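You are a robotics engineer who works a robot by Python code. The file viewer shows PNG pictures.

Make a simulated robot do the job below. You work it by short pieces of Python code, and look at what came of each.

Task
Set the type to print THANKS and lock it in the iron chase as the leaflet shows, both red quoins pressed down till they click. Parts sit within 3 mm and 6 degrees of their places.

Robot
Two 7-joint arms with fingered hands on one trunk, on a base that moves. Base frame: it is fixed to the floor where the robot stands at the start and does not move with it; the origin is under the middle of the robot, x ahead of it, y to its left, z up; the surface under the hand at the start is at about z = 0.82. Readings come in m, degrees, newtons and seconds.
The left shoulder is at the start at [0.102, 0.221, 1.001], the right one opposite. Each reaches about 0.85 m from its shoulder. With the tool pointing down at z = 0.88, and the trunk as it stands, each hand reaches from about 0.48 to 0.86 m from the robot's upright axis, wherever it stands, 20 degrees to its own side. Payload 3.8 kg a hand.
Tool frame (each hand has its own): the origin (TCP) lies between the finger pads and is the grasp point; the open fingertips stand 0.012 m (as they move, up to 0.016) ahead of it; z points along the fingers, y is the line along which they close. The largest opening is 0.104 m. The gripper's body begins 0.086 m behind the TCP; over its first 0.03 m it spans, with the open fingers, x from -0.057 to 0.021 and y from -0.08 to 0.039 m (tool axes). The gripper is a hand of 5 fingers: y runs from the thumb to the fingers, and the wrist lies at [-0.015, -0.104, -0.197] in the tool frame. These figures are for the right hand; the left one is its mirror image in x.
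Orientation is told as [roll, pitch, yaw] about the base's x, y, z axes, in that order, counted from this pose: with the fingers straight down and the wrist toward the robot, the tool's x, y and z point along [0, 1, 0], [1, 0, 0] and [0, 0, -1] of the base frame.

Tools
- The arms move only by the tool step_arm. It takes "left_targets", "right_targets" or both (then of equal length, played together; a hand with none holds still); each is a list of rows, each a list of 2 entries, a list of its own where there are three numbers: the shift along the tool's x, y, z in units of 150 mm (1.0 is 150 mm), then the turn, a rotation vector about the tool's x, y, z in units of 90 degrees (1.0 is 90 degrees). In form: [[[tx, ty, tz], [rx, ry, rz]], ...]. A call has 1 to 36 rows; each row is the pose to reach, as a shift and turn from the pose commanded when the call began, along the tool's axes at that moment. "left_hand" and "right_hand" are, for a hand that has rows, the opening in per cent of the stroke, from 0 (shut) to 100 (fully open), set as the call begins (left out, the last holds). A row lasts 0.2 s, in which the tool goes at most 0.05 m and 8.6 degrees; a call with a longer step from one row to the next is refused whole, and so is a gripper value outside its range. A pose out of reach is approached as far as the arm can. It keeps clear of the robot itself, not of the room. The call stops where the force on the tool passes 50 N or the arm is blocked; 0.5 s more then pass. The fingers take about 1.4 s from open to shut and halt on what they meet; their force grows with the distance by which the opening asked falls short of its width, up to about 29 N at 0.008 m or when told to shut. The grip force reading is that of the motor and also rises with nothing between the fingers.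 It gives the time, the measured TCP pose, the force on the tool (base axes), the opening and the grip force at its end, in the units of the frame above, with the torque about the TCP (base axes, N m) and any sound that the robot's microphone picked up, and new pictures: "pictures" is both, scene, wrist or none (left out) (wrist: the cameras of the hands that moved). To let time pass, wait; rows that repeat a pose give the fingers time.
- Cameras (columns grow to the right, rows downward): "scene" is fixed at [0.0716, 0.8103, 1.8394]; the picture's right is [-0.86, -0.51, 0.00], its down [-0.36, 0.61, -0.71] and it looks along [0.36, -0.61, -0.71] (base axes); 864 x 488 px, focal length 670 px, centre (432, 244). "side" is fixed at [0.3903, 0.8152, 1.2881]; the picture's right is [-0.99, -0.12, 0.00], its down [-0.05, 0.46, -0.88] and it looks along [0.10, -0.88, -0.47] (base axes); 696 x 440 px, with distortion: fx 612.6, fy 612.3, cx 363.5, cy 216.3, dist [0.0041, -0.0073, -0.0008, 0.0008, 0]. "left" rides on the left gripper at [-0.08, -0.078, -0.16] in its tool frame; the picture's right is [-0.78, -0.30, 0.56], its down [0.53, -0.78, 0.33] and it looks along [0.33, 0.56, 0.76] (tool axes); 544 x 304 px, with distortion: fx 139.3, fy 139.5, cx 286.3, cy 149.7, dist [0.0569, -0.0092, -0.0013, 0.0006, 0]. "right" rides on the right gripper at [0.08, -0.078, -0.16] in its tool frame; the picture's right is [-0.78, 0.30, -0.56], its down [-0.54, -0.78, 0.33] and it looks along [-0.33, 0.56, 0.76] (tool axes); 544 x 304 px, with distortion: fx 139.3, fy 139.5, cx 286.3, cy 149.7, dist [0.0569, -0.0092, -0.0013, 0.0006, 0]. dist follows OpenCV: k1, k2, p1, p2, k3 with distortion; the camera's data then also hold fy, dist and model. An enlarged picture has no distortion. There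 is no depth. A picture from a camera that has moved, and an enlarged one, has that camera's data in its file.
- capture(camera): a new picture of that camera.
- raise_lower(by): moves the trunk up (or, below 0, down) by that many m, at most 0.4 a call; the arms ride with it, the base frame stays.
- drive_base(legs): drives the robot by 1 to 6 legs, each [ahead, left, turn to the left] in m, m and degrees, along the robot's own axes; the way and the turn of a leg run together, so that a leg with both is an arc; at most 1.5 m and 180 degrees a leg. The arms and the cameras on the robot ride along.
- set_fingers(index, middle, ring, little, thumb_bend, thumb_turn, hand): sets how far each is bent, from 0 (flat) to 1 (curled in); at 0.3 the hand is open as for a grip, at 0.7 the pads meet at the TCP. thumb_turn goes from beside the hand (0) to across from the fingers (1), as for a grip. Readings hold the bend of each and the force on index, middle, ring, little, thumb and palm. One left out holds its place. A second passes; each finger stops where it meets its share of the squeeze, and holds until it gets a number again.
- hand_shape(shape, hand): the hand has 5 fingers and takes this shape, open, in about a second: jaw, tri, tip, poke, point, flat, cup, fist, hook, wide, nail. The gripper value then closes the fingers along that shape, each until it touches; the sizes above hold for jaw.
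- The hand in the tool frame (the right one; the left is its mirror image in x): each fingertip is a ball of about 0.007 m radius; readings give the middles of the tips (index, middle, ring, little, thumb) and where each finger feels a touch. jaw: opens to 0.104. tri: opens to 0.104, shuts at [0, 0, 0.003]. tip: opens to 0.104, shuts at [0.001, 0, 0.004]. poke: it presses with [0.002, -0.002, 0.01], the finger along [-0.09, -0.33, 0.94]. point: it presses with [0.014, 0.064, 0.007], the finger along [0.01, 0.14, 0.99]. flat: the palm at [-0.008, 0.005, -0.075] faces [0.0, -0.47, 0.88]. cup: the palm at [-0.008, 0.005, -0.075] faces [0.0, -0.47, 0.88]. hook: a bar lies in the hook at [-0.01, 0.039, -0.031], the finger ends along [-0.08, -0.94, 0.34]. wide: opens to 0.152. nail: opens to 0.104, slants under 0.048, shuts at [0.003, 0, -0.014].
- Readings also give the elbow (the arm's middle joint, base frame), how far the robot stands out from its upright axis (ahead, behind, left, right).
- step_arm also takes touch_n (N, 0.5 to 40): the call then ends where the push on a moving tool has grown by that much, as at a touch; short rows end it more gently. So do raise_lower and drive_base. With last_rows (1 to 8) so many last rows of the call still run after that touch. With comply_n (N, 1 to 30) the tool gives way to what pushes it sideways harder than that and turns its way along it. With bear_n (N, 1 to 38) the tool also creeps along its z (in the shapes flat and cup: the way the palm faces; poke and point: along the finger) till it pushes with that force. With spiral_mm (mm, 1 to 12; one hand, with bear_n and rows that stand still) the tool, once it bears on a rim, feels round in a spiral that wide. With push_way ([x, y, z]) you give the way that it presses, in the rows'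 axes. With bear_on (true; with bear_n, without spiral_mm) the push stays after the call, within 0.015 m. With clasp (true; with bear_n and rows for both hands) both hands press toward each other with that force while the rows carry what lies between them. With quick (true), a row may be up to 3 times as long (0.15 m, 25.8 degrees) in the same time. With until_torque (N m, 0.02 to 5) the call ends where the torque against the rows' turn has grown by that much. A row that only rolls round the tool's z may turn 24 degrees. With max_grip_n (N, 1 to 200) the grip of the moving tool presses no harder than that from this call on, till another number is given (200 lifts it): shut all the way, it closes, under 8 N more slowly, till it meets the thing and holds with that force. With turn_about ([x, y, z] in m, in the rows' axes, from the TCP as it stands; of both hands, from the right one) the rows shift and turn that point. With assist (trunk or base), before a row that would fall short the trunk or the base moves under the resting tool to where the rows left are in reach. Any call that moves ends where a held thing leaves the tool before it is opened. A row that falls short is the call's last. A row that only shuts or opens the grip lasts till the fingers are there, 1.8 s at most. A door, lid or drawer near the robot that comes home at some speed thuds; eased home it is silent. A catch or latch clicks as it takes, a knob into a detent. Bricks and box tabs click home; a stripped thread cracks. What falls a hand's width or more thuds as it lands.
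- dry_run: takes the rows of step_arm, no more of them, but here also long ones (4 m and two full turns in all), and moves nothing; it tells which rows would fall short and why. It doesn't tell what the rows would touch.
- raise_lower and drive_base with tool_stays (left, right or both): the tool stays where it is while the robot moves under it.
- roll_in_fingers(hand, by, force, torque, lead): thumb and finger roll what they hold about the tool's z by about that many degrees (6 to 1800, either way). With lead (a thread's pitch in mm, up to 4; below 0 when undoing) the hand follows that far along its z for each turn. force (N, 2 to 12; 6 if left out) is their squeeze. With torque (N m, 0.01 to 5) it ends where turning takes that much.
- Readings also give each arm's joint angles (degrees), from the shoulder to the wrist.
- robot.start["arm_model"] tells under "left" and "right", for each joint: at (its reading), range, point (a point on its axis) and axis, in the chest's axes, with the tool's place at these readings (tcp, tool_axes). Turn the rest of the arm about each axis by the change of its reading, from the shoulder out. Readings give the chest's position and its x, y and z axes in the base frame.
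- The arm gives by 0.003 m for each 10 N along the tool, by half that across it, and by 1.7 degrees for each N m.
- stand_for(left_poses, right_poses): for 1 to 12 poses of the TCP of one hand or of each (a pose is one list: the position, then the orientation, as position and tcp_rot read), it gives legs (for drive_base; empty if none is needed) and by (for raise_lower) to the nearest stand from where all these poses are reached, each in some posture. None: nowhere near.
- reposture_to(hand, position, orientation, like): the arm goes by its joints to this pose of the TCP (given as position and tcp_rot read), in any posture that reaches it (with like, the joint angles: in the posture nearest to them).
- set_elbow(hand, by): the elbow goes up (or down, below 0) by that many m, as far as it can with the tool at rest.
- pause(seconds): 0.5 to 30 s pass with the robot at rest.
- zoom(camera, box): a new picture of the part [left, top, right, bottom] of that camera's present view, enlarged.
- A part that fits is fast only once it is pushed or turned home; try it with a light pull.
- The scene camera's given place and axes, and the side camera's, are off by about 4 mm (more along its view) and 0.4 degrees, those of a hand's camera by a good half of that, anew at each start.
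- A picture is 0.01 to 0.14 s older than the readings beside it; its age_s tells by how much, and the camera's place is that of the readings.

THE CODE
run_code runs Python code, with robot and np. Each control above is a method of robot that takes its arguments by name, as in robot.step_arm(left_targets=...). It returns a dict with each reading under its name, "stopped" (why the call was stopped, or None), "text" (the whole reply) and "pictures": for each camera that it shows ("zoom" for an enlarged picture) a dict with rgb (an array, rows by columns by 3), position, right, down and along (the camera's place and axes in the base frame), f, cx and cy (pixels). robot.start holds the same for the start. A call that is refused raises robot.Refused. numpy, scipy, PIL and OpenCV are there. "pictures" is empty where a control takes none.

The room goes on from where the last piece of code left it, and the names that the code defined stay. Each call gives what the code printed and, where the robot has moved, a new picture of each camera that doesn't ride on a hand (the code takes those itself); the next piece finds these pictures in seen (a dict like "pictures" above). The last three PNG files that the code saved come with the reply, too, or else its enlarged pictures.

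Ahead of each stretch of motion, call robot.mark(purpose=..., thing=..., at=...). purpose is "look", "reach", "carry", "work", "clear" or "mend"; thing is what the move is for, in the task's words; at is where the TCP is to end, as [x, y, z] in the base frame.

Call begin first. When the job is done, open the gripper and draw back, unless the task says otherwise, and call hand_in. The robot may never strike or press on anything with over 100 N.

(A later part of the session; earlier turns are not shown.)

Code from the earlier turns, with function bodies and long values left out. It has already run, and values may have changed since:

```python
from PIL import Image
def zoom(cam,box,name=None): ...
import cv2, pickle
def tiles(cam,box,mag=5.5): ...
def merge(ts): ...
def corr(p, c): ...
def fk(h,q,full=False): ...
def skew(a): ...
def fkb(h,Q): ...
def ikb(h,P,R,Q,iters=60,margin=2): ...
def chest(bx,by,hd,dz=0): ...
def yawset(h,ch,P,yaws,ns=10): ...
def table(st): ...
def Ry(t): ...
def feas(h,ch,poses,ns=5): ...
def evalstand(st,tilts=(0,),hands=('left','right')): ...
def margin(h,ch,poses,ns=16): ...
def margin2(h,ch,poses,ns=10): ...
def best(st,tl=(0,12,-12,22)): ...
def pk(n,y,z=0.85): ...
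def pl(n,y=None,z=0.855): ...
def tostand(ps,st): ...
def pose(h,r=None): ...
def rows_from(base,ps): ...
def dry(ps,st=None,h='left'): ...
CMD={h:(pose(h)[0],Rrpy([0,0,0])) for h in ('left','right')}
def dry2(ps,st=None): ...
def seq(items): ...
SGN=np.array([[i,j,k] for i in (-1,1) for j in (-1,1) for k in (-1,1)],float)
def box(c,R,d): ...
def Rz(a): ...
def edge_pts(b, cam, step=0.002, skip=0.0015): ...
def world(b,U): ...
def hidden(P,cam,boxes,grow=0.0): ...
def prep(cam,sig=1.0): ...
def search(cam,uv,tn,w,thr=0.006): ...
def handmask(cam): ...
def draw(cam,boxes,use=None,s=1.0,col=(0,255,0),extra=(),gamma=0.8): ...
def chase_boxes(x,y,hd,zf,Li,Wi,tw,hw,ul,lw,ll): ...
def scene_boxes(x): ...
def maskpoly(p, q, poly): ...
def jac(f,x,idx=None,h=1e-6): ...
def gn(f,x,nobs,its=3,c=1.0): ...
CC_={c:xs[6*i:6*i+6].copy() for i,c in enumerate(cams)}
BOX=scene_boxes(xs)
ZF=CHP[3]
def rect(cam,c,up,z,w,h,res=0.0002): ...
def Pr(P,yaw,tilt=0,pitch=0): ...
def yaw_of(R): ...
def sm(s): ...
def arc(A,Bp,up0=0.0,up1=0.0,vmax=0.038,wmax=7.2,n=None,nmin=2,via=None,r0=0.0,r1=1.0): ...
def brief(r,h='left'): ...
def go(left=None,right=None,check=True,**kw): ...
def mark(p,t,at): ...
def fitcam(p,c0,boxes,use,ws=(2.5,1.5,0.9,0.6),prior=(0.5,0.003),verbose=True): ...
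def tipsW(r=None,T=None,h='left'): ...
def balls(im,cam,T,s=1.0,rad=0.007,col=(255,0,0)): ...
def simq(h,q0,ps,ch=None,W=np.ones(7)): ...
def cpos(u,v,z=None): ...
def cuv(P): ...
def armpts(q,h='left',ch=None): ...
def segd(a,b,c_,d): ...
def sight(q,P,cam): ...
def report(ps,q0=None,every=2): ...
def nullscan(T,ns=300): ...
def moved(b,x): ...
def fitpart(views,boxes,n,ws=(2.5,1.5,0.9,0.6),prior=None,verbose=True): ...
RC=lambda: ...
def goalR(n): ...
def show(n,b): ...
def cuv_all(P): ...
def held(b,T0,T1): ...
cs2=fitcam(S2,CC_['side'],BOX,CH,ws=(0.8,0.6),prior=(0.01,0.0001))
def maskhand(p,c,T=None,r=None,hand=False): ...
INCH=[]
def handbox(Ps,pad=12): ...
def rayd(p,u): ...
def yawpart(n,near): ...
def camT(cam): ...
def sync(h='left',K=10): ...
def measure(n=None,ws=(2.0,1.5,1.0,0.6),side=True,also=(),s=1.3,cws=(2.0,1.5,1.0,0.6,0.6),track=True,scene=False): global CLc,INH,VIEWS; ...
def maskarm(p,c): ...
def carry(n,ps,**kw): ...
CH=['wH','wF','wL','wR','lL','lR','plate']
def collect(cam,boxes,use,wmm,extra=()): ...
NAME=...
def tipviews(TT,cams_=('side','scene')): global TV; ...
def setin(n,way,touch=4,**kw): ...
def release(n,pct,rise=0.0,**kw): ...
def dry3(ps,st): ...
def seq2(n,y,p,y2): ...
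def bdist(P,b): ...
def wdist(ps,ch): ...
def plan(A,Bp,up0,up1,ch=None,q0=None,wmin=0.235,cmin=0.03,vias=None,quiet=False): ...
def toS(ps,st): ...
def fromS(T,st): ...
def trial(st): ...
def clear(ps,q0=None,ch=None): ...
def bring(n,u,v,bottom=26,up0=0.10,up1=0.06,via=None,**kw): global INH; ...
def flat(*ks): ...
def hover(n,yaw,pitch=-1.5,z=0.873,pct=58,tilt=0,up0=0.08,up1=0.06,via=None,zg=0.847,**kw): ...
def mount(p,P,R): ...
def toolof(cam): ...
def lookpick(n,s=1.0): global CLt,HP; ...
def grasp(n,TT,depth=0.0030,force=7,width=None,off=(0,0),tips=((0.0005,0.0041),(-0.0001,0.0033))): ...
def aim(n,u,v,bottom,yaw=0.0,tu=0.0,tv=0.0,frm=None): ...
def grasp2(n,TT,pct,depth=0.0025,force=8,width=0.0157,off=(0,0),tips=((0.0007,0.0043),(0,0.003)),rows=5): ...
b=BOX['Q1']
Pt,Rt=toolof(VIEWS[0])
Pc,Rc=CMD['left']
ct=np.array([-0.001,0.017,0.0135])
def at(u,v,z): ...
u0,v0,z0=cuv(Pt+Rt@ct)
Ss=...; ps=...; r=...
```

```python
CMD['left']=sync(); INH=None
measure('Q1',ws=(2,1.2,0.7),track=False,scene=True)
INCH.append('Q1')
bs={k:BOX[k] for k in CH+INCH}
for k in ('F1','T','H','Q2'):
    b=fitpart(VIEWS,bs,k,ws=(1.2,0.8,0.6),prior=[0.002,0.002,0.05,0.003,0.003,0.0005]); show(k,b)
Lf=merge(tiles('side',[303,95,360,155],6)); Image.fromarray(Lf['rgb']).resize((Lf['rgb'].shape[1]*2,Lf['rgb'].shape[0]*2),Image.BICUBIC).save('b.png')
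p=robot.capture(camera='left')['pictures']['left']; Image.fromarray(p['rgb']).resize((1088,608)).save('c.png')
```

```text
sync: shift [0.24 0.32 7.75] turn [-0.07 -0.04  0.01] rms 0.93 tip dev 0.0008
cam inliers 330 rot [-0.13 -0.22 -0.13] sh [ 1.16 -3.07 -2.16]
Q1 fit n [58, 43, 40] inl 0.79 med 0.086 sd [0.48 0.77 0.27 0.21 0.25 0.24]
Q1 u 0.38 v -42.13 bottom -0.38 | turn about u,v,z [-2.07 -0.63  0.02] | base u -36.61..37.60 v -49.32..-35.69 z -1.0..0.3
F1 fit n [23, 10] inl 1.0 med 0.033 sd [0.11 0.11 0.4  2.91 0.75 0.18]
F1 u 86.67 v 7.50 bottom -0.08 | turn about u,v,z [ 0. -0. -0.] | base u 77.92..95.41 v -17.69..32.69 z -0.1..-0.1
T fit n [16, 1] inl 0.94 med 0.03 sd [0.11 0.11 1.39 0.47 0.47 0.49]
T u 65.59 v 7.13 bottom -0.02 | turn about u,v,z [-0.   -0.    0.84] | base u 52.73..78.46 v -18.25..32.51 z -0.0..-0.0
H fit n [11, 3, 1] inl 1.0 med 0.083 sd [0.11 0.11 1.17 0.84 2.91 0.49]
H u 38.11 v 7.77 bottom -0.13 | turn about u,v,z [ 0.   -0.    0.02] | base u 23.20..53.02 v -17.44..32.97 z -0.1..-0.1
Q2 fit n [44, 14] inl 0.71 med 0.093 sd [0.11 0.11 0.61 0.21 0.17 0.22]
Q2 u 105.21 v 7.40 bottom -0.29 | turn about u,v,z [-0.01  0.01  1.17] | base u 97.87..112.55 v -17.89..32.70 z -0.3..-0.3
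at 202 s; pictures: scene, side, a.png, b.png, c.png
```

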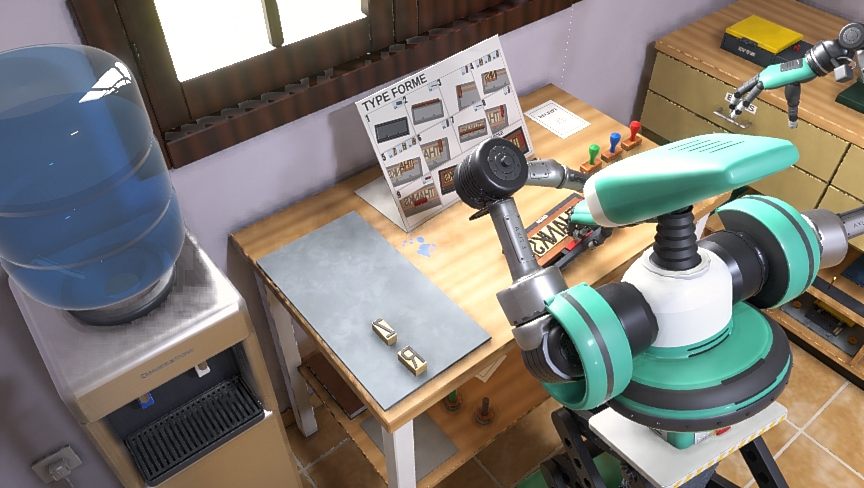

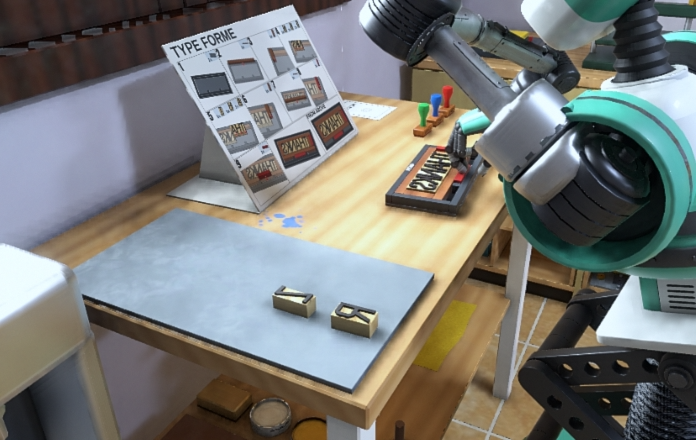

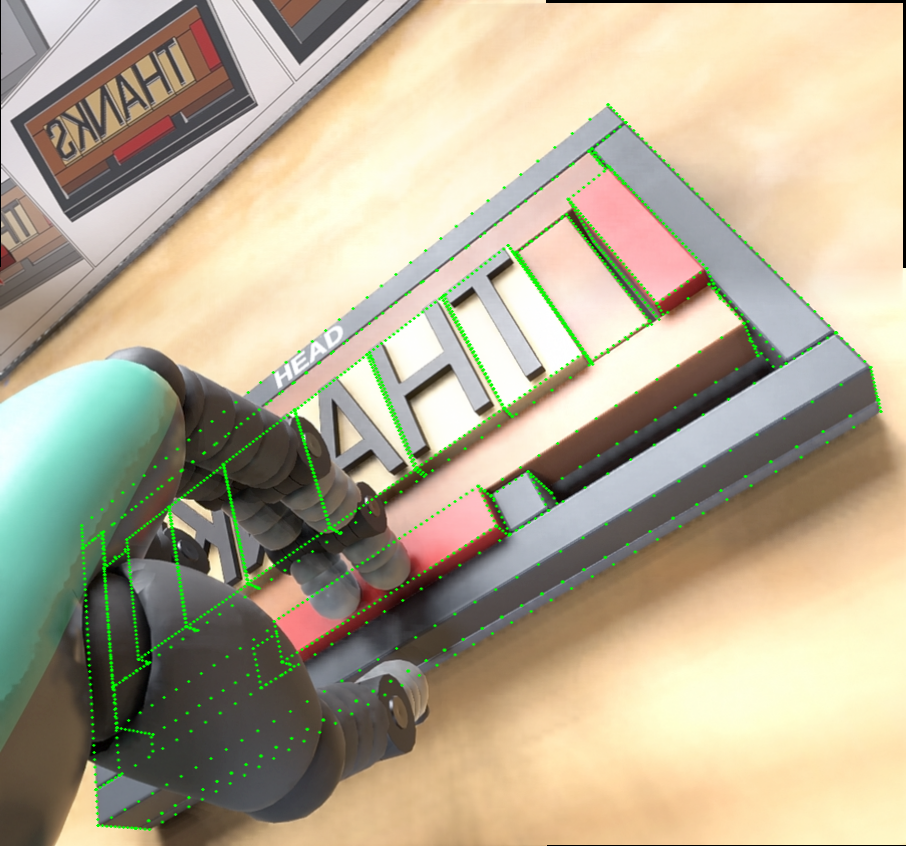

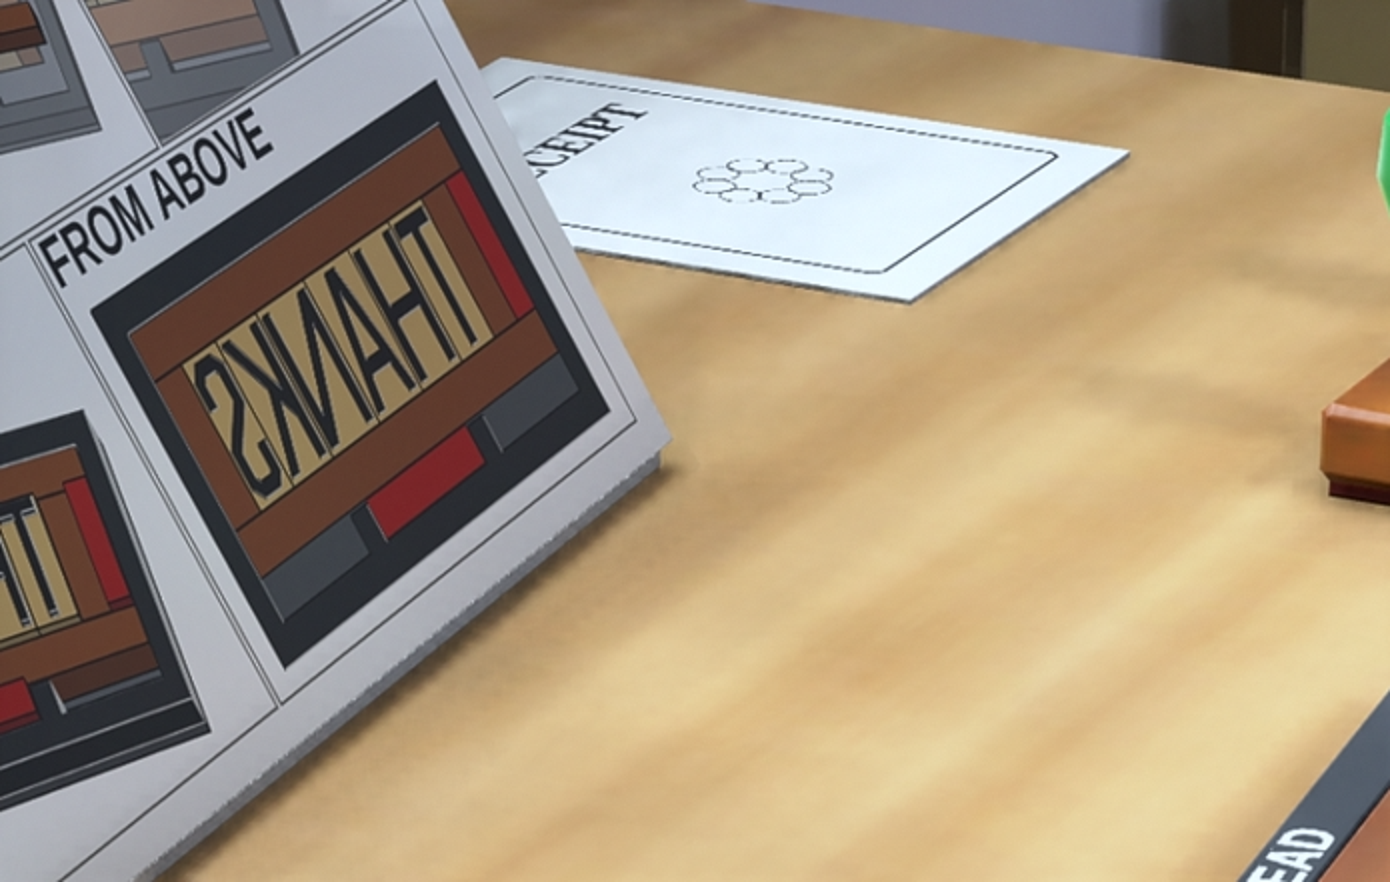

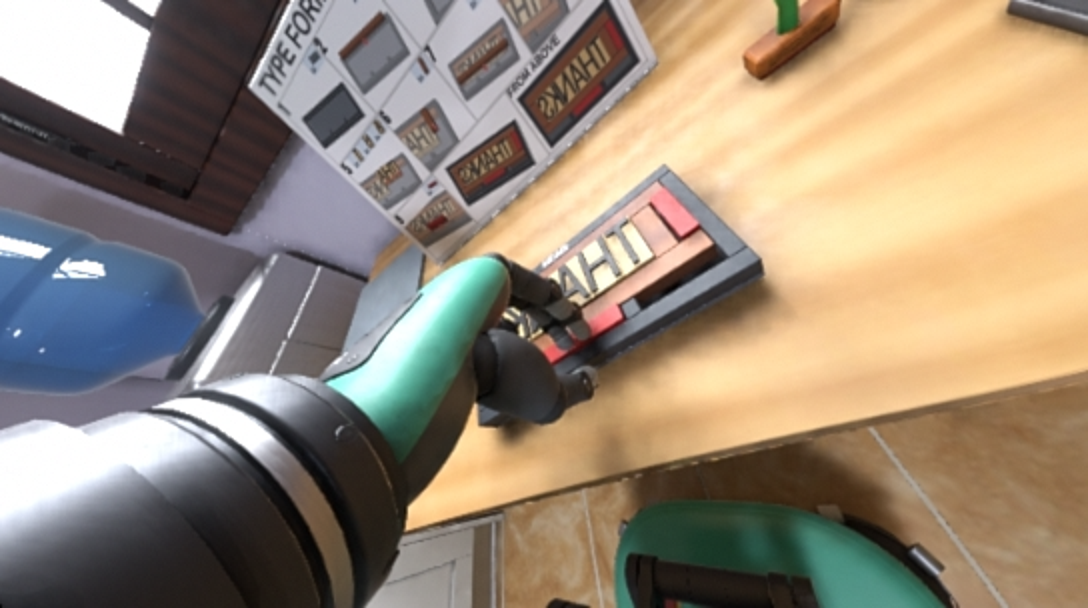

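```python
pl=zoom('left',[252,0,342,80]); im=pl['rgb']; print(im.shape)
pl=merge(tiles('left',[250,0,328,80],6)); Image.fromarray(pl['rgb']).resize((pl['rgb'].shape[1]*2,pl['rgb'].shape[0]*2),Image.BICUBIC).save('a.png'); print(pl['rgb'].shape)
def refine(img,c0):
    g=cv2.GaussianBlur(img.astype(np.float32).mean(2),(0,0),0.8); Ls=[]
    from scipy.ndimage import map_coordinates as mc
    for i in range(4):
        a,b=np.array(c0[i],float),np.array(c0[(i+1)%4],float); tn=(b-a)/np.linalg.norm(b-a); n=np.array([tn[1],-tn[0]]); pts=[]
        for s in np.linspace(0.08,0.92,40):
            q=a+(b-a)*s; d=np.arange(-4,4.01,0.1); pr=mc(g,[q[1]+n[1]*d,q[0]+n[0]*d],order=3); gr=np.abs(np.gradient(pr))**2; gr[gr<gr.max()*0.3]=0; pts.append(q+n*(gr@d/gr.sum()))
        pts=np.array(pts); m=pts.mean(0); v=np.linalg.svd(pts-m)[2][1]; Ls.append(np.r_[v,-v@m])
    C=[np.cross(Ls[i-1],Ls[i]) for i in range(4)]; return np.array([c[:2]/c[2] for c in C])
C=refine(Lf['rgb'],np.array([(91,311),(438,79),(612,410),(285,669)])/2); print(C)
def rect(img,C,k=5):
    D=np.float32([(-124.1,60.8),(124.1,60.8),(124.1,-60.8),(-124.1,-60.8)])*[k,-k]+[130*k,66*k]
    return cv2.warpPerspective(img,cv2.getPerspectiveTransform(np.float32(C),np.float32(D)),(260*k,132*k),flags=cv2.INTER_CUBIC)
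Rc_=rect(Lf['rgb'],C); o=Rc_.copy()
for k in INCH:
    cs=cuv_all(world(BOX[k],SGN[SGN[:,2]>0]))[:,:2]; hull=cv2.convexHull(np.float32(cs*[5,-5]+[650,330])); cv2.polylines(o,[np.int32(hull*16)],True,(0,255,0),1,cv2.LINE_AA,4)
Image.fromarray(np.vstack([Rc_,o])).save('b.png')
```

```text
(307, 544, 3)
(475, 550, 3)
[[ 44.0233 154.7604]
 [217.3038  39.2552]
 [304.8196 205.1059]
 [141.7402 334.246 ]]
at 202 s; pictures: a.png, b.png
```

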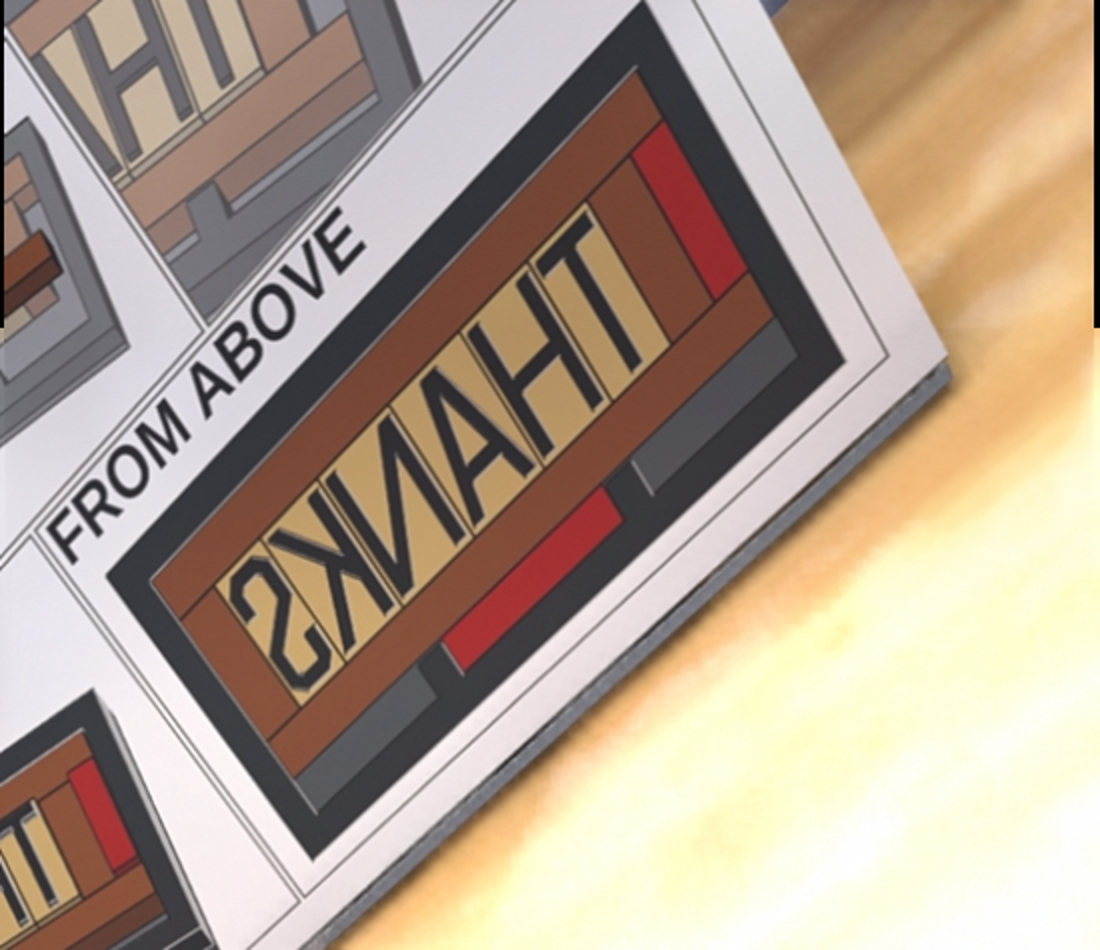

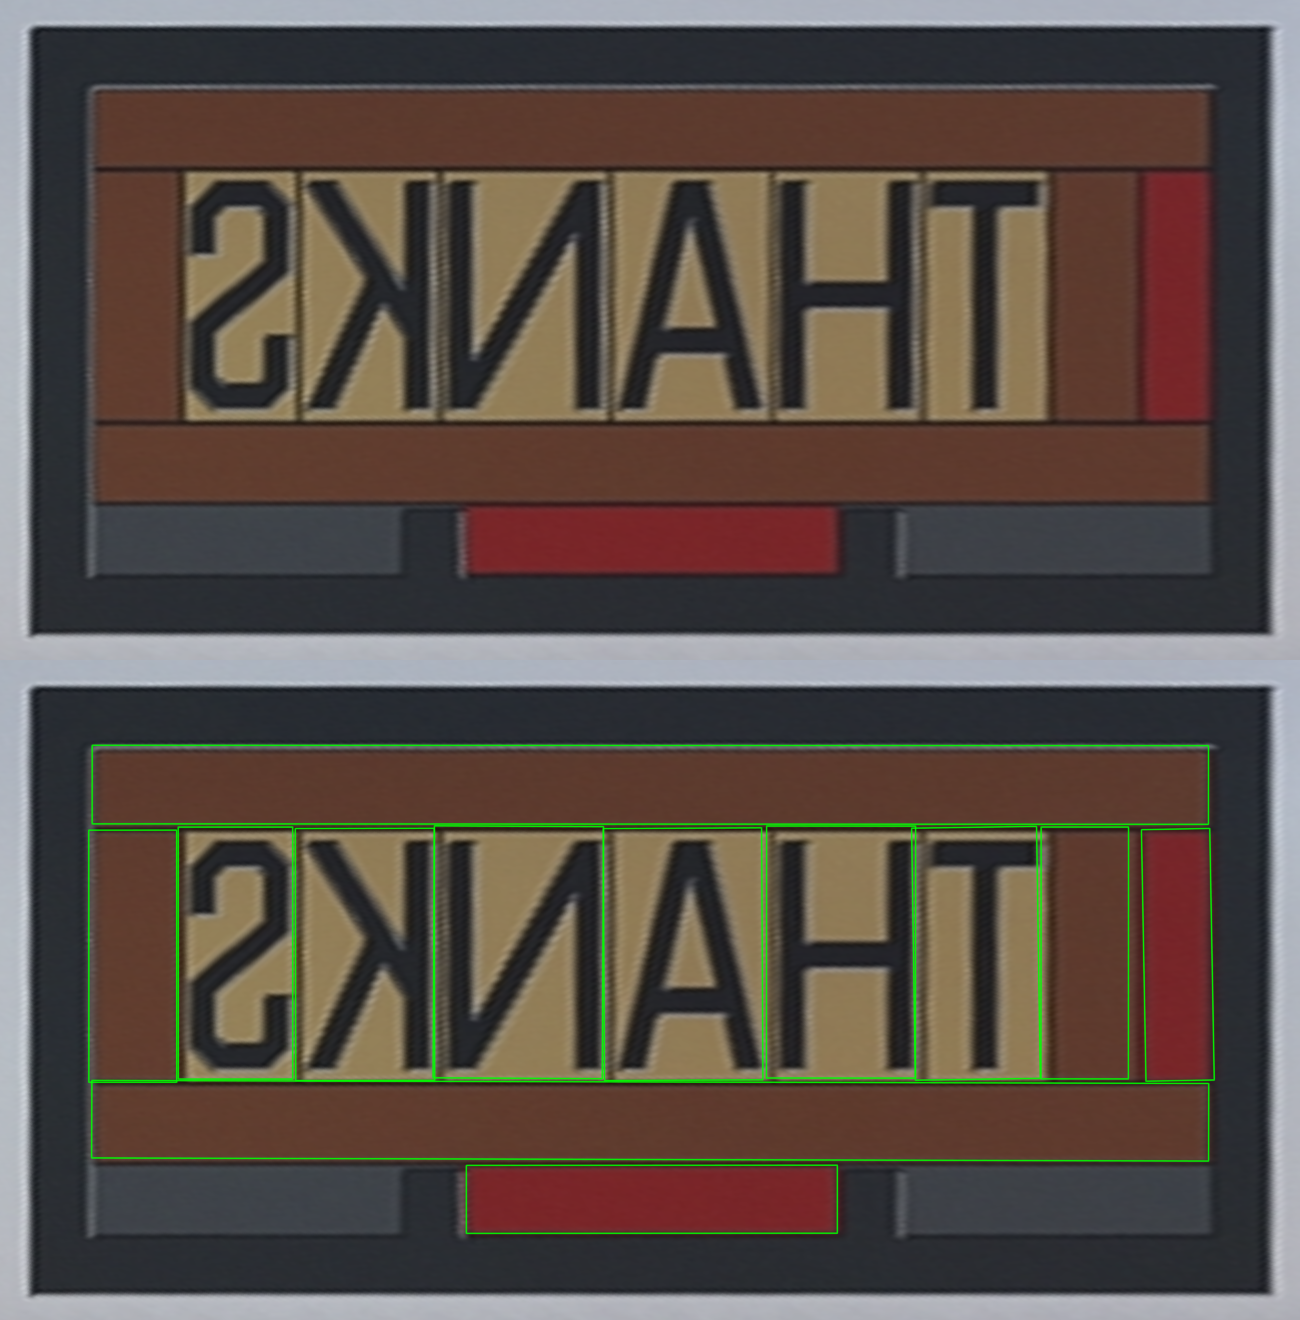

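```python
P0,R0_=CMD['left']
A=(P0+[0,0,0.022],R0_); end=Pr([0.37,-0.07,0.99],-15,0,-2)
L=[(P0+[0,0,0.008],R0_),A]
L2=arc(A,end,0.07,0.0)
cl=clear(L+L2); d=robot.dry_run(left_targets=rows_from(CMD['left'],L+L2))['text'].split('\n')[0]; print(d,len(L2))
if 'every row' in d and min(v[0] for v in cl.values())>0.04:
    mark('clear',NAME['Q1'],end[0]); r=go(L); r=go(L2,left_hand=100)
    Ss=merge(tiles('side',[378,135,494,220],6)); prep(Ss); maskhand(Ss,cs2); maskarm(Ss,cs2)
    Sc=merge(tiles('scene',[495,185,615,290],6)); prep(Sc); maskhand(Sc,CC_['scene']); maskarm(Sc,CC_['scene'])
    Image.fromarray(Ss['rgb']).resize((Ss['rgb'].shape[1]*3//2,Ss['rgb'].shape[0]*3//2),Image.BICUBIC).save('b.png'); Image.fromarray(Sc['rgb']).save('c.png')
    p=robot.capture(camera='left')['pictures']['left']; Image.fromarray(p['rgb']).resize((1088,608)).save('a.png')
```

```text
clearance {'leaflet': (0.256, 'hand', 0), 'cooler': (0.25, 'elbow', 10), 'bottle': (0.25, 'elbow', 10), 'tray': (0.245, 'elbow', 0)}
left hand would fall short: row 6, 7, 8, 9, 10, 11 (row 6: the arm would meet the robot's body; short by 0.015 m and 0.0 degrees; the last pose is in reach with the trunk moved by 0.05 m; with assist the robot looks for a place from which the rows are in reach) 9
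at 202 s; pictures: scene, side
```

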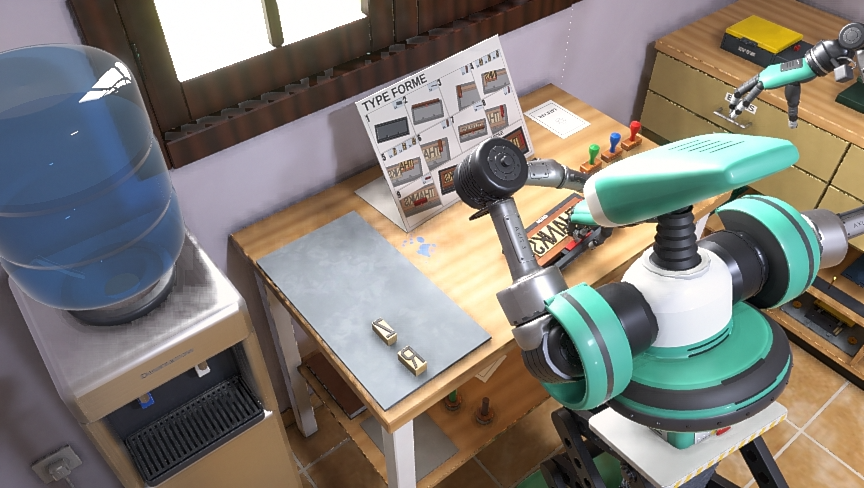

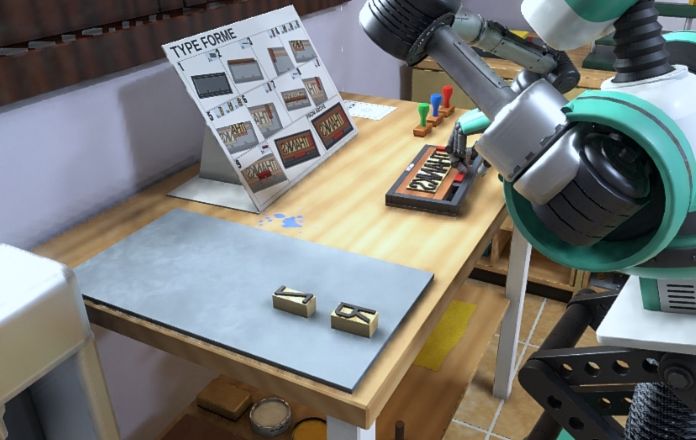

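```python
done=False
for P_,yw in (([0.48,-0.04,0.98],-20),([0.50,0.0,0.97],-30),([0.45,-0.15,0.98],-15)):
    end=Pr(P_,yw,0,-2); L2=plan(A,end,0.05,0.001,cmin=0.06)
    if L2 is None: continue
    d=robot.dry_run(left_targets=rows_from(CMD['left'],L+L2))['text'].split('\n')[0]; print(P_,d,len(L2))
    if 'every row' in d:
        mark('clear',NAME['Q1'],end[0]); r=go(L); r=go(L2,left_hand=100); done=True; break
if done:
    Ss=merge(tiles('side',[378,135,494,220],6)); prep(Ss); maskhand(Ss,cs2); maskarm(Ss,cs2)
    Sc=merge(tiles('scene',[495,185,615,290],6)); prep(Sc); maskhand(Sc,CC_['scene']); maskarm(Sc,CC_['scene'])
    Image.fromarray(Ss['rgb']).resize((Ss['rgb'].shape[1]*3//2,Ss['rgb'].shape[0]*3//2),Image.BICUBIC).save('b.png'); Image.fromarray(Sc['rgb']).save('c.png')
    p=robot.capture(camera='left')['pictures']['left']; Image.fromarray(p['rgb']).resize((1088,608)).save('a.png')
```

```text
plan (0, 0, 1) rows 10 {'leaflet': (0.195, 'hand', 9), 'cooler': (0.202, 'elbow', 9), 'bottle': (0.225, 'elbow', 7), 'tray': (0.195, 'elbow', 9)}
[0.48, -0.04, 0.98] every row is in reach 10
t 203.4 stopped None | pos [ 0.3122 -0.2015  0.8814] rot [0.6, -3.6, -14.8] | err mm [-0.5 -0.5  0.3] deg [-0.06 -0.19 -0.  ]
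  F [0.3, -0.2, 0.3] M [0.0, 0.02, -0.02] open 0.018 grip 0.0 ff [0.0, 0.1, 0.0, 0.0, 0.0, 0.1]
  tips [[-0.01, 0.0172, 0.004], [0.0098, 0.016, 0.0046], [0.0249, -0.0071, -0.0548], [0.037, -0.0095, -0.0603], [-0.0001, -0.017, 0.0031]] q [143.7, 3.2, -97.2, 120.7, 87.3, -94.6, 129.0] elbow [0.4207, 0.0644, 1.174]
  > left joints allow a turn about the tool's z of: [280.0, -60.0]
t 205.6 stopped None | pos [ 0.4809 -0.0407  0.9805] rot [0.1, -2.0, -20.2] | err mm [ 0.9 -0.7  0.5] deg [ 0.09 -0.03 -0.2 ]
  F [1.2, 0.0, -0.5] M [0.0, 0.01, 0.02] open 0.0965 grip 0.0 ff [0.0, 0.1, 0.0, 0.1, 0.0, 0.0]
  tips [[-0.0094, 0.0586, 0.0033], [0.0076, 0.0597, 0.0041], [0.0249, -0.0071, -0.0548], [0.037, -0.0095, -0.0603], [-0.0002, -0.0596, 0.0011]] q [147.6, 58.2, -93.6, 134.6, 86.9, -93.5, 83.8] elbow [0.4551, 0.3293, 1.1234]
  > left joints allow a turn about the tool's z of: [230.0, -110.0]
at 211 s; pictures: scene, side, b.png, c.png, a.png
```

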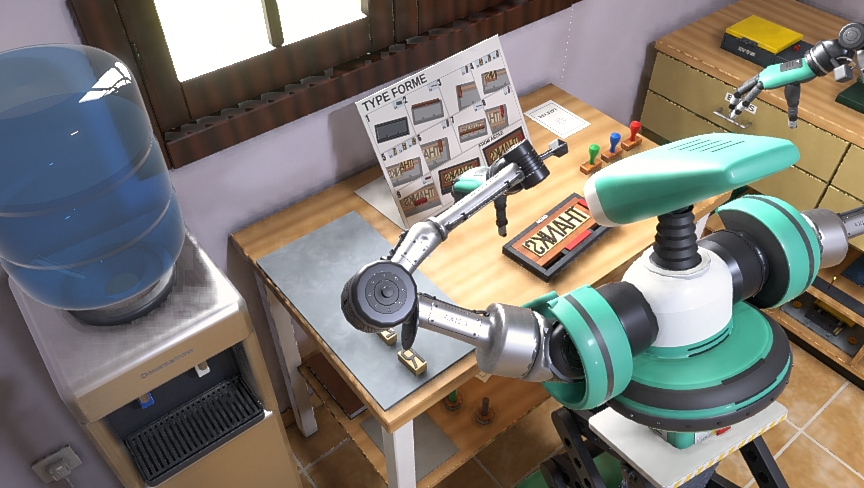

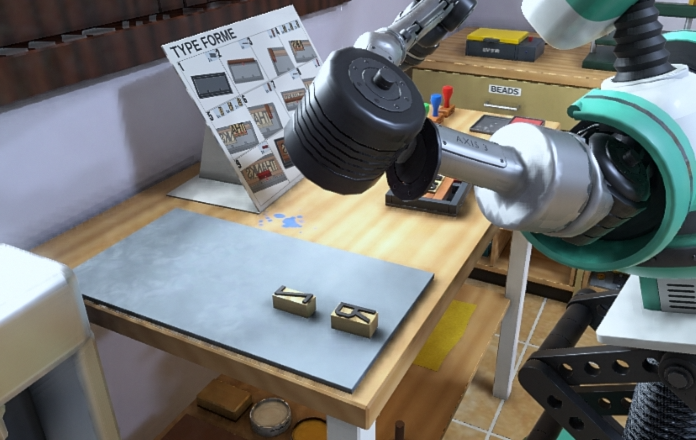

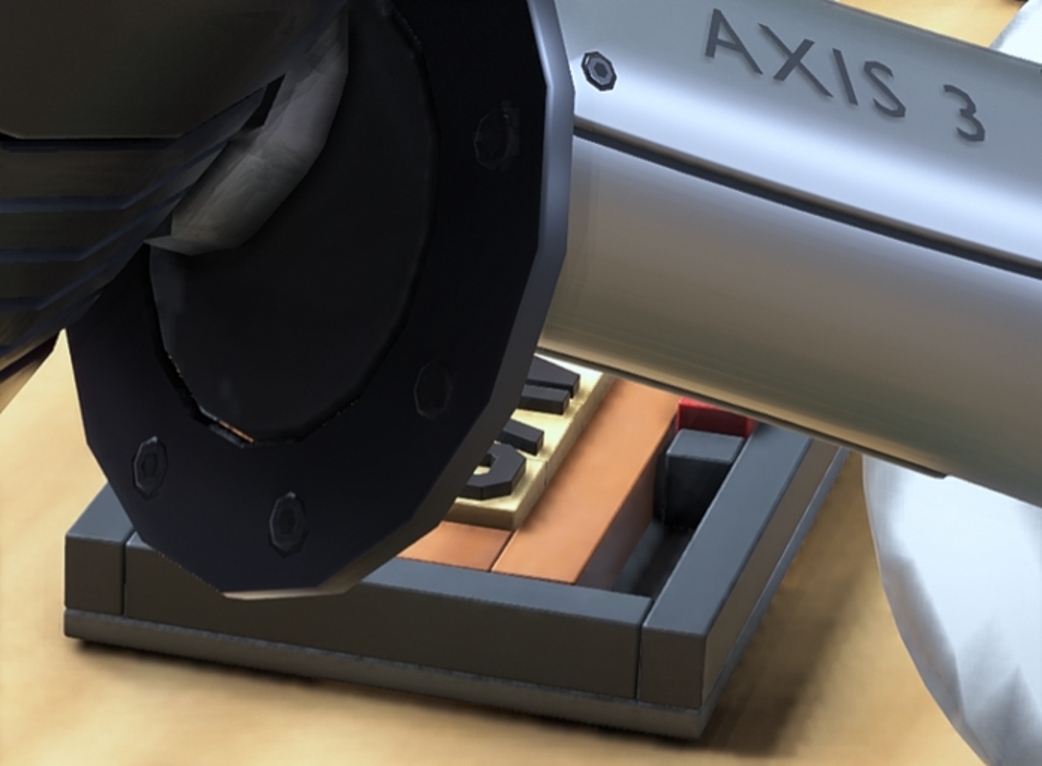

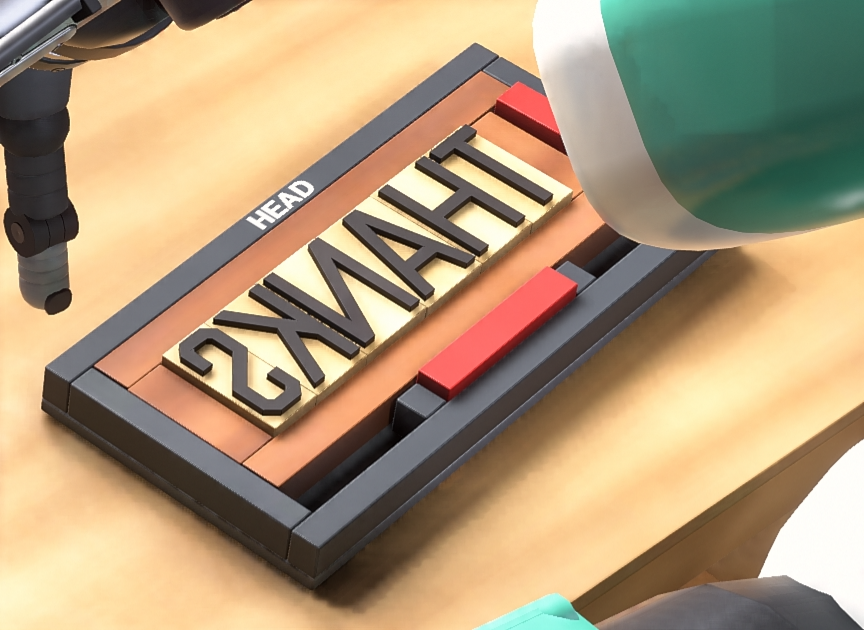

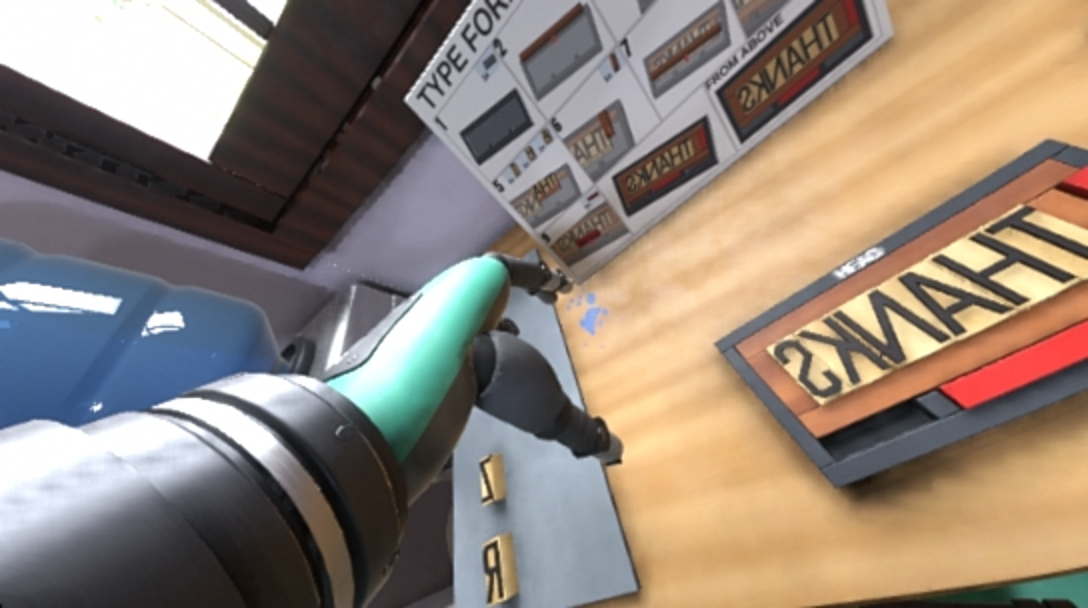

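```python
flat('Q1'); bs={k:BOX[k] for k in CH+INCH}
Sc=merge(tiles('scene',[495,185,615,290],6)); prep(Sc); V=[corr(Sc,CC_['scene'])]
for k in ('Q1','Q2'):
    try:
        b=fitpart(V,bs,k,ws=(1.5,1.0,0.6),prior=[0.002,0.002,0.002,0.0002,0.0002,0.003]); show(k,b)
    except Exception as e: print(k,e)
Image.fromarray(draw(V[0],bs,s=1.4)).save('a.png')
now=robot.capture(camera='scene')['pictures']['scene']['rgb']; st=robot.start['pictures']['scene']['rgb']
Image.fromarray(np.vstack([st,now])).save('b.png')
now=robot.capture(camera='side')['pictures']['side']['rgb']; st=robot.start['pictures']['side']['rgb']
Image.fromarray(np.vstack([st,now])).save('c.png')
```

```text
Q1 fit n [82] inl 0.67 med 0.16 sd [0.11 0.11 0.1  0.13 0.2  0.28]
Q1 u 0.35 v -42.07 bottom -0.15 | turn about u,v,z [-0.02 -0.01  0.03] | base u -36.76..37.46 v -48.89..-35.25 z -0.2..-0.1
Q2 fit n [29] inl 0.59 med 0.053 sd [0.11 0.11 0.11 0.15 0.2  0.25]
Q2 u 105.47 v 7.14 bottom -0.63 | turn about u,v,z [ 0.   -0.01  1.02] | base u 98.19..112.74 v -18.13..32.42 z -0.6..-0.6
at 216 s; pictures: a.png, b.png, c.png
```

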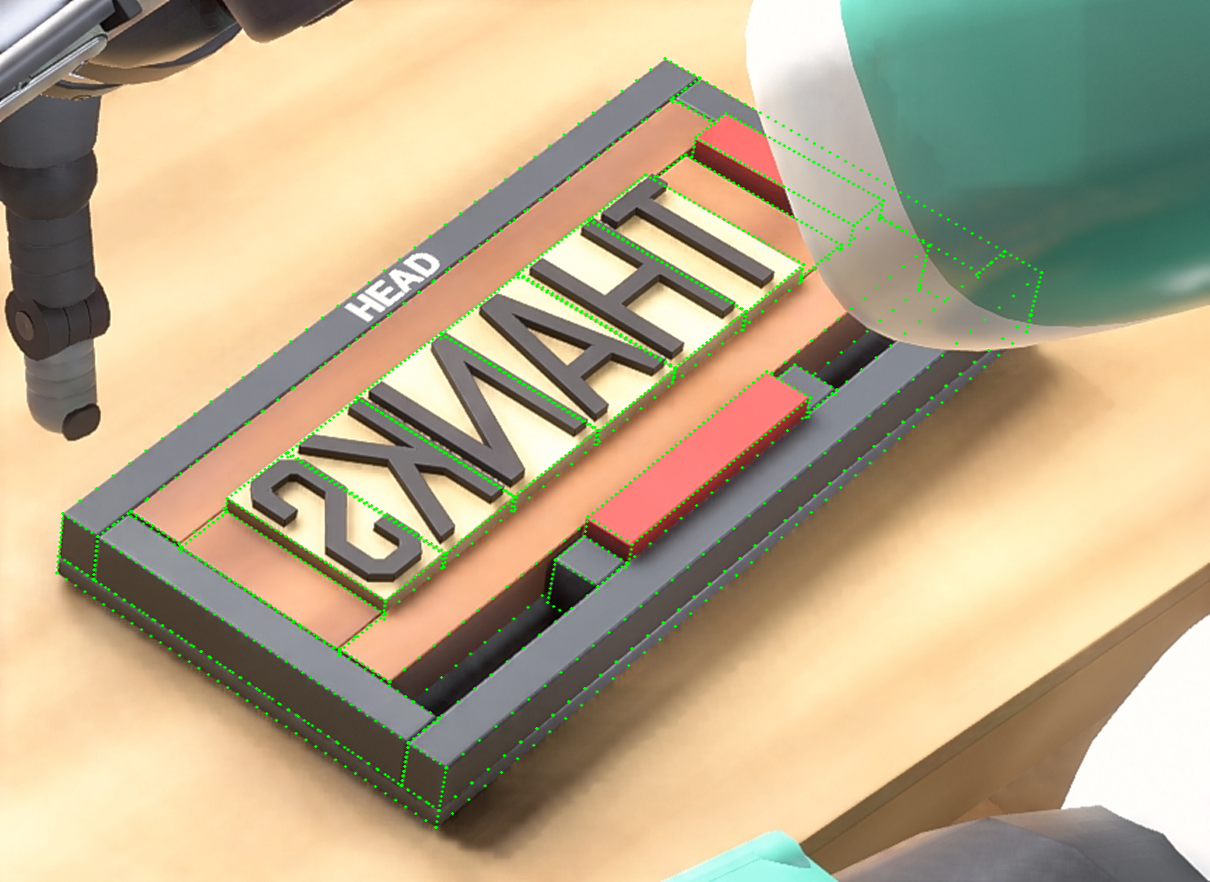

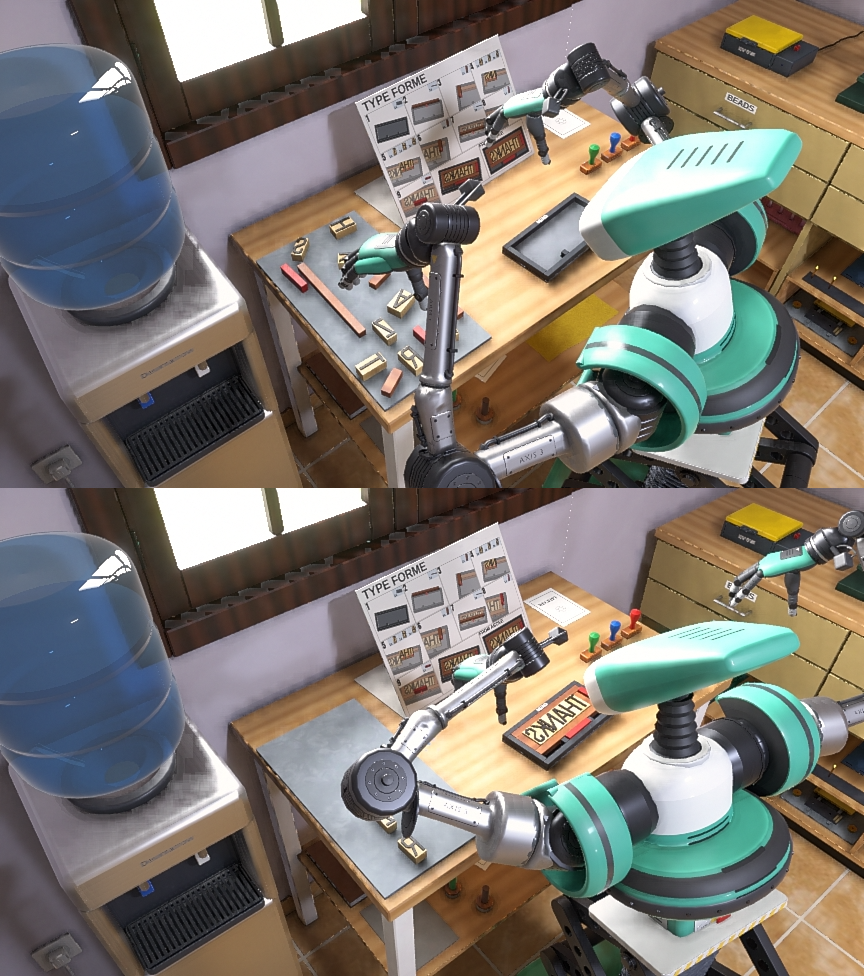

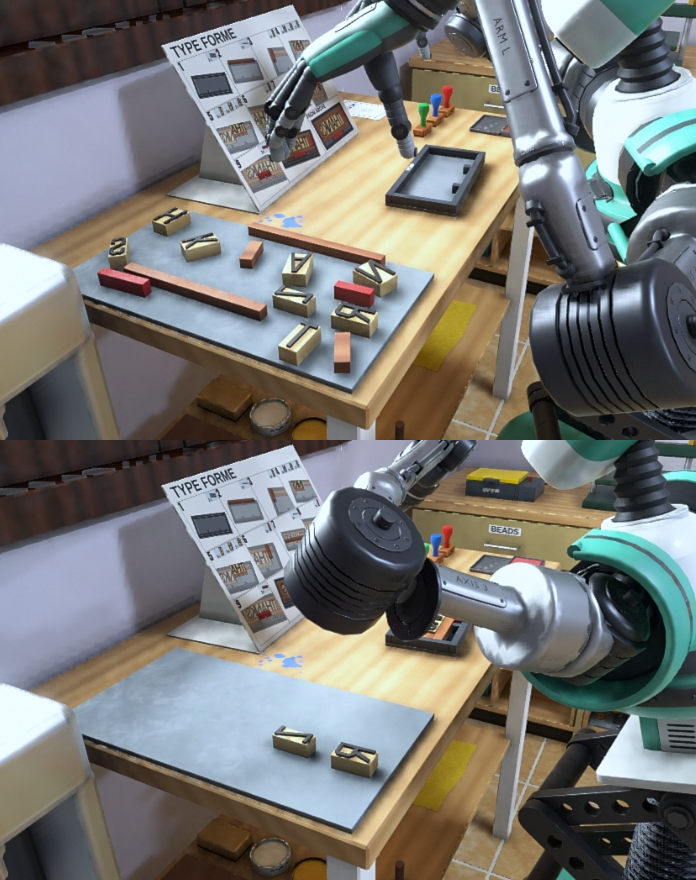

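Request:
hand_in()

```text
Handed in.
```

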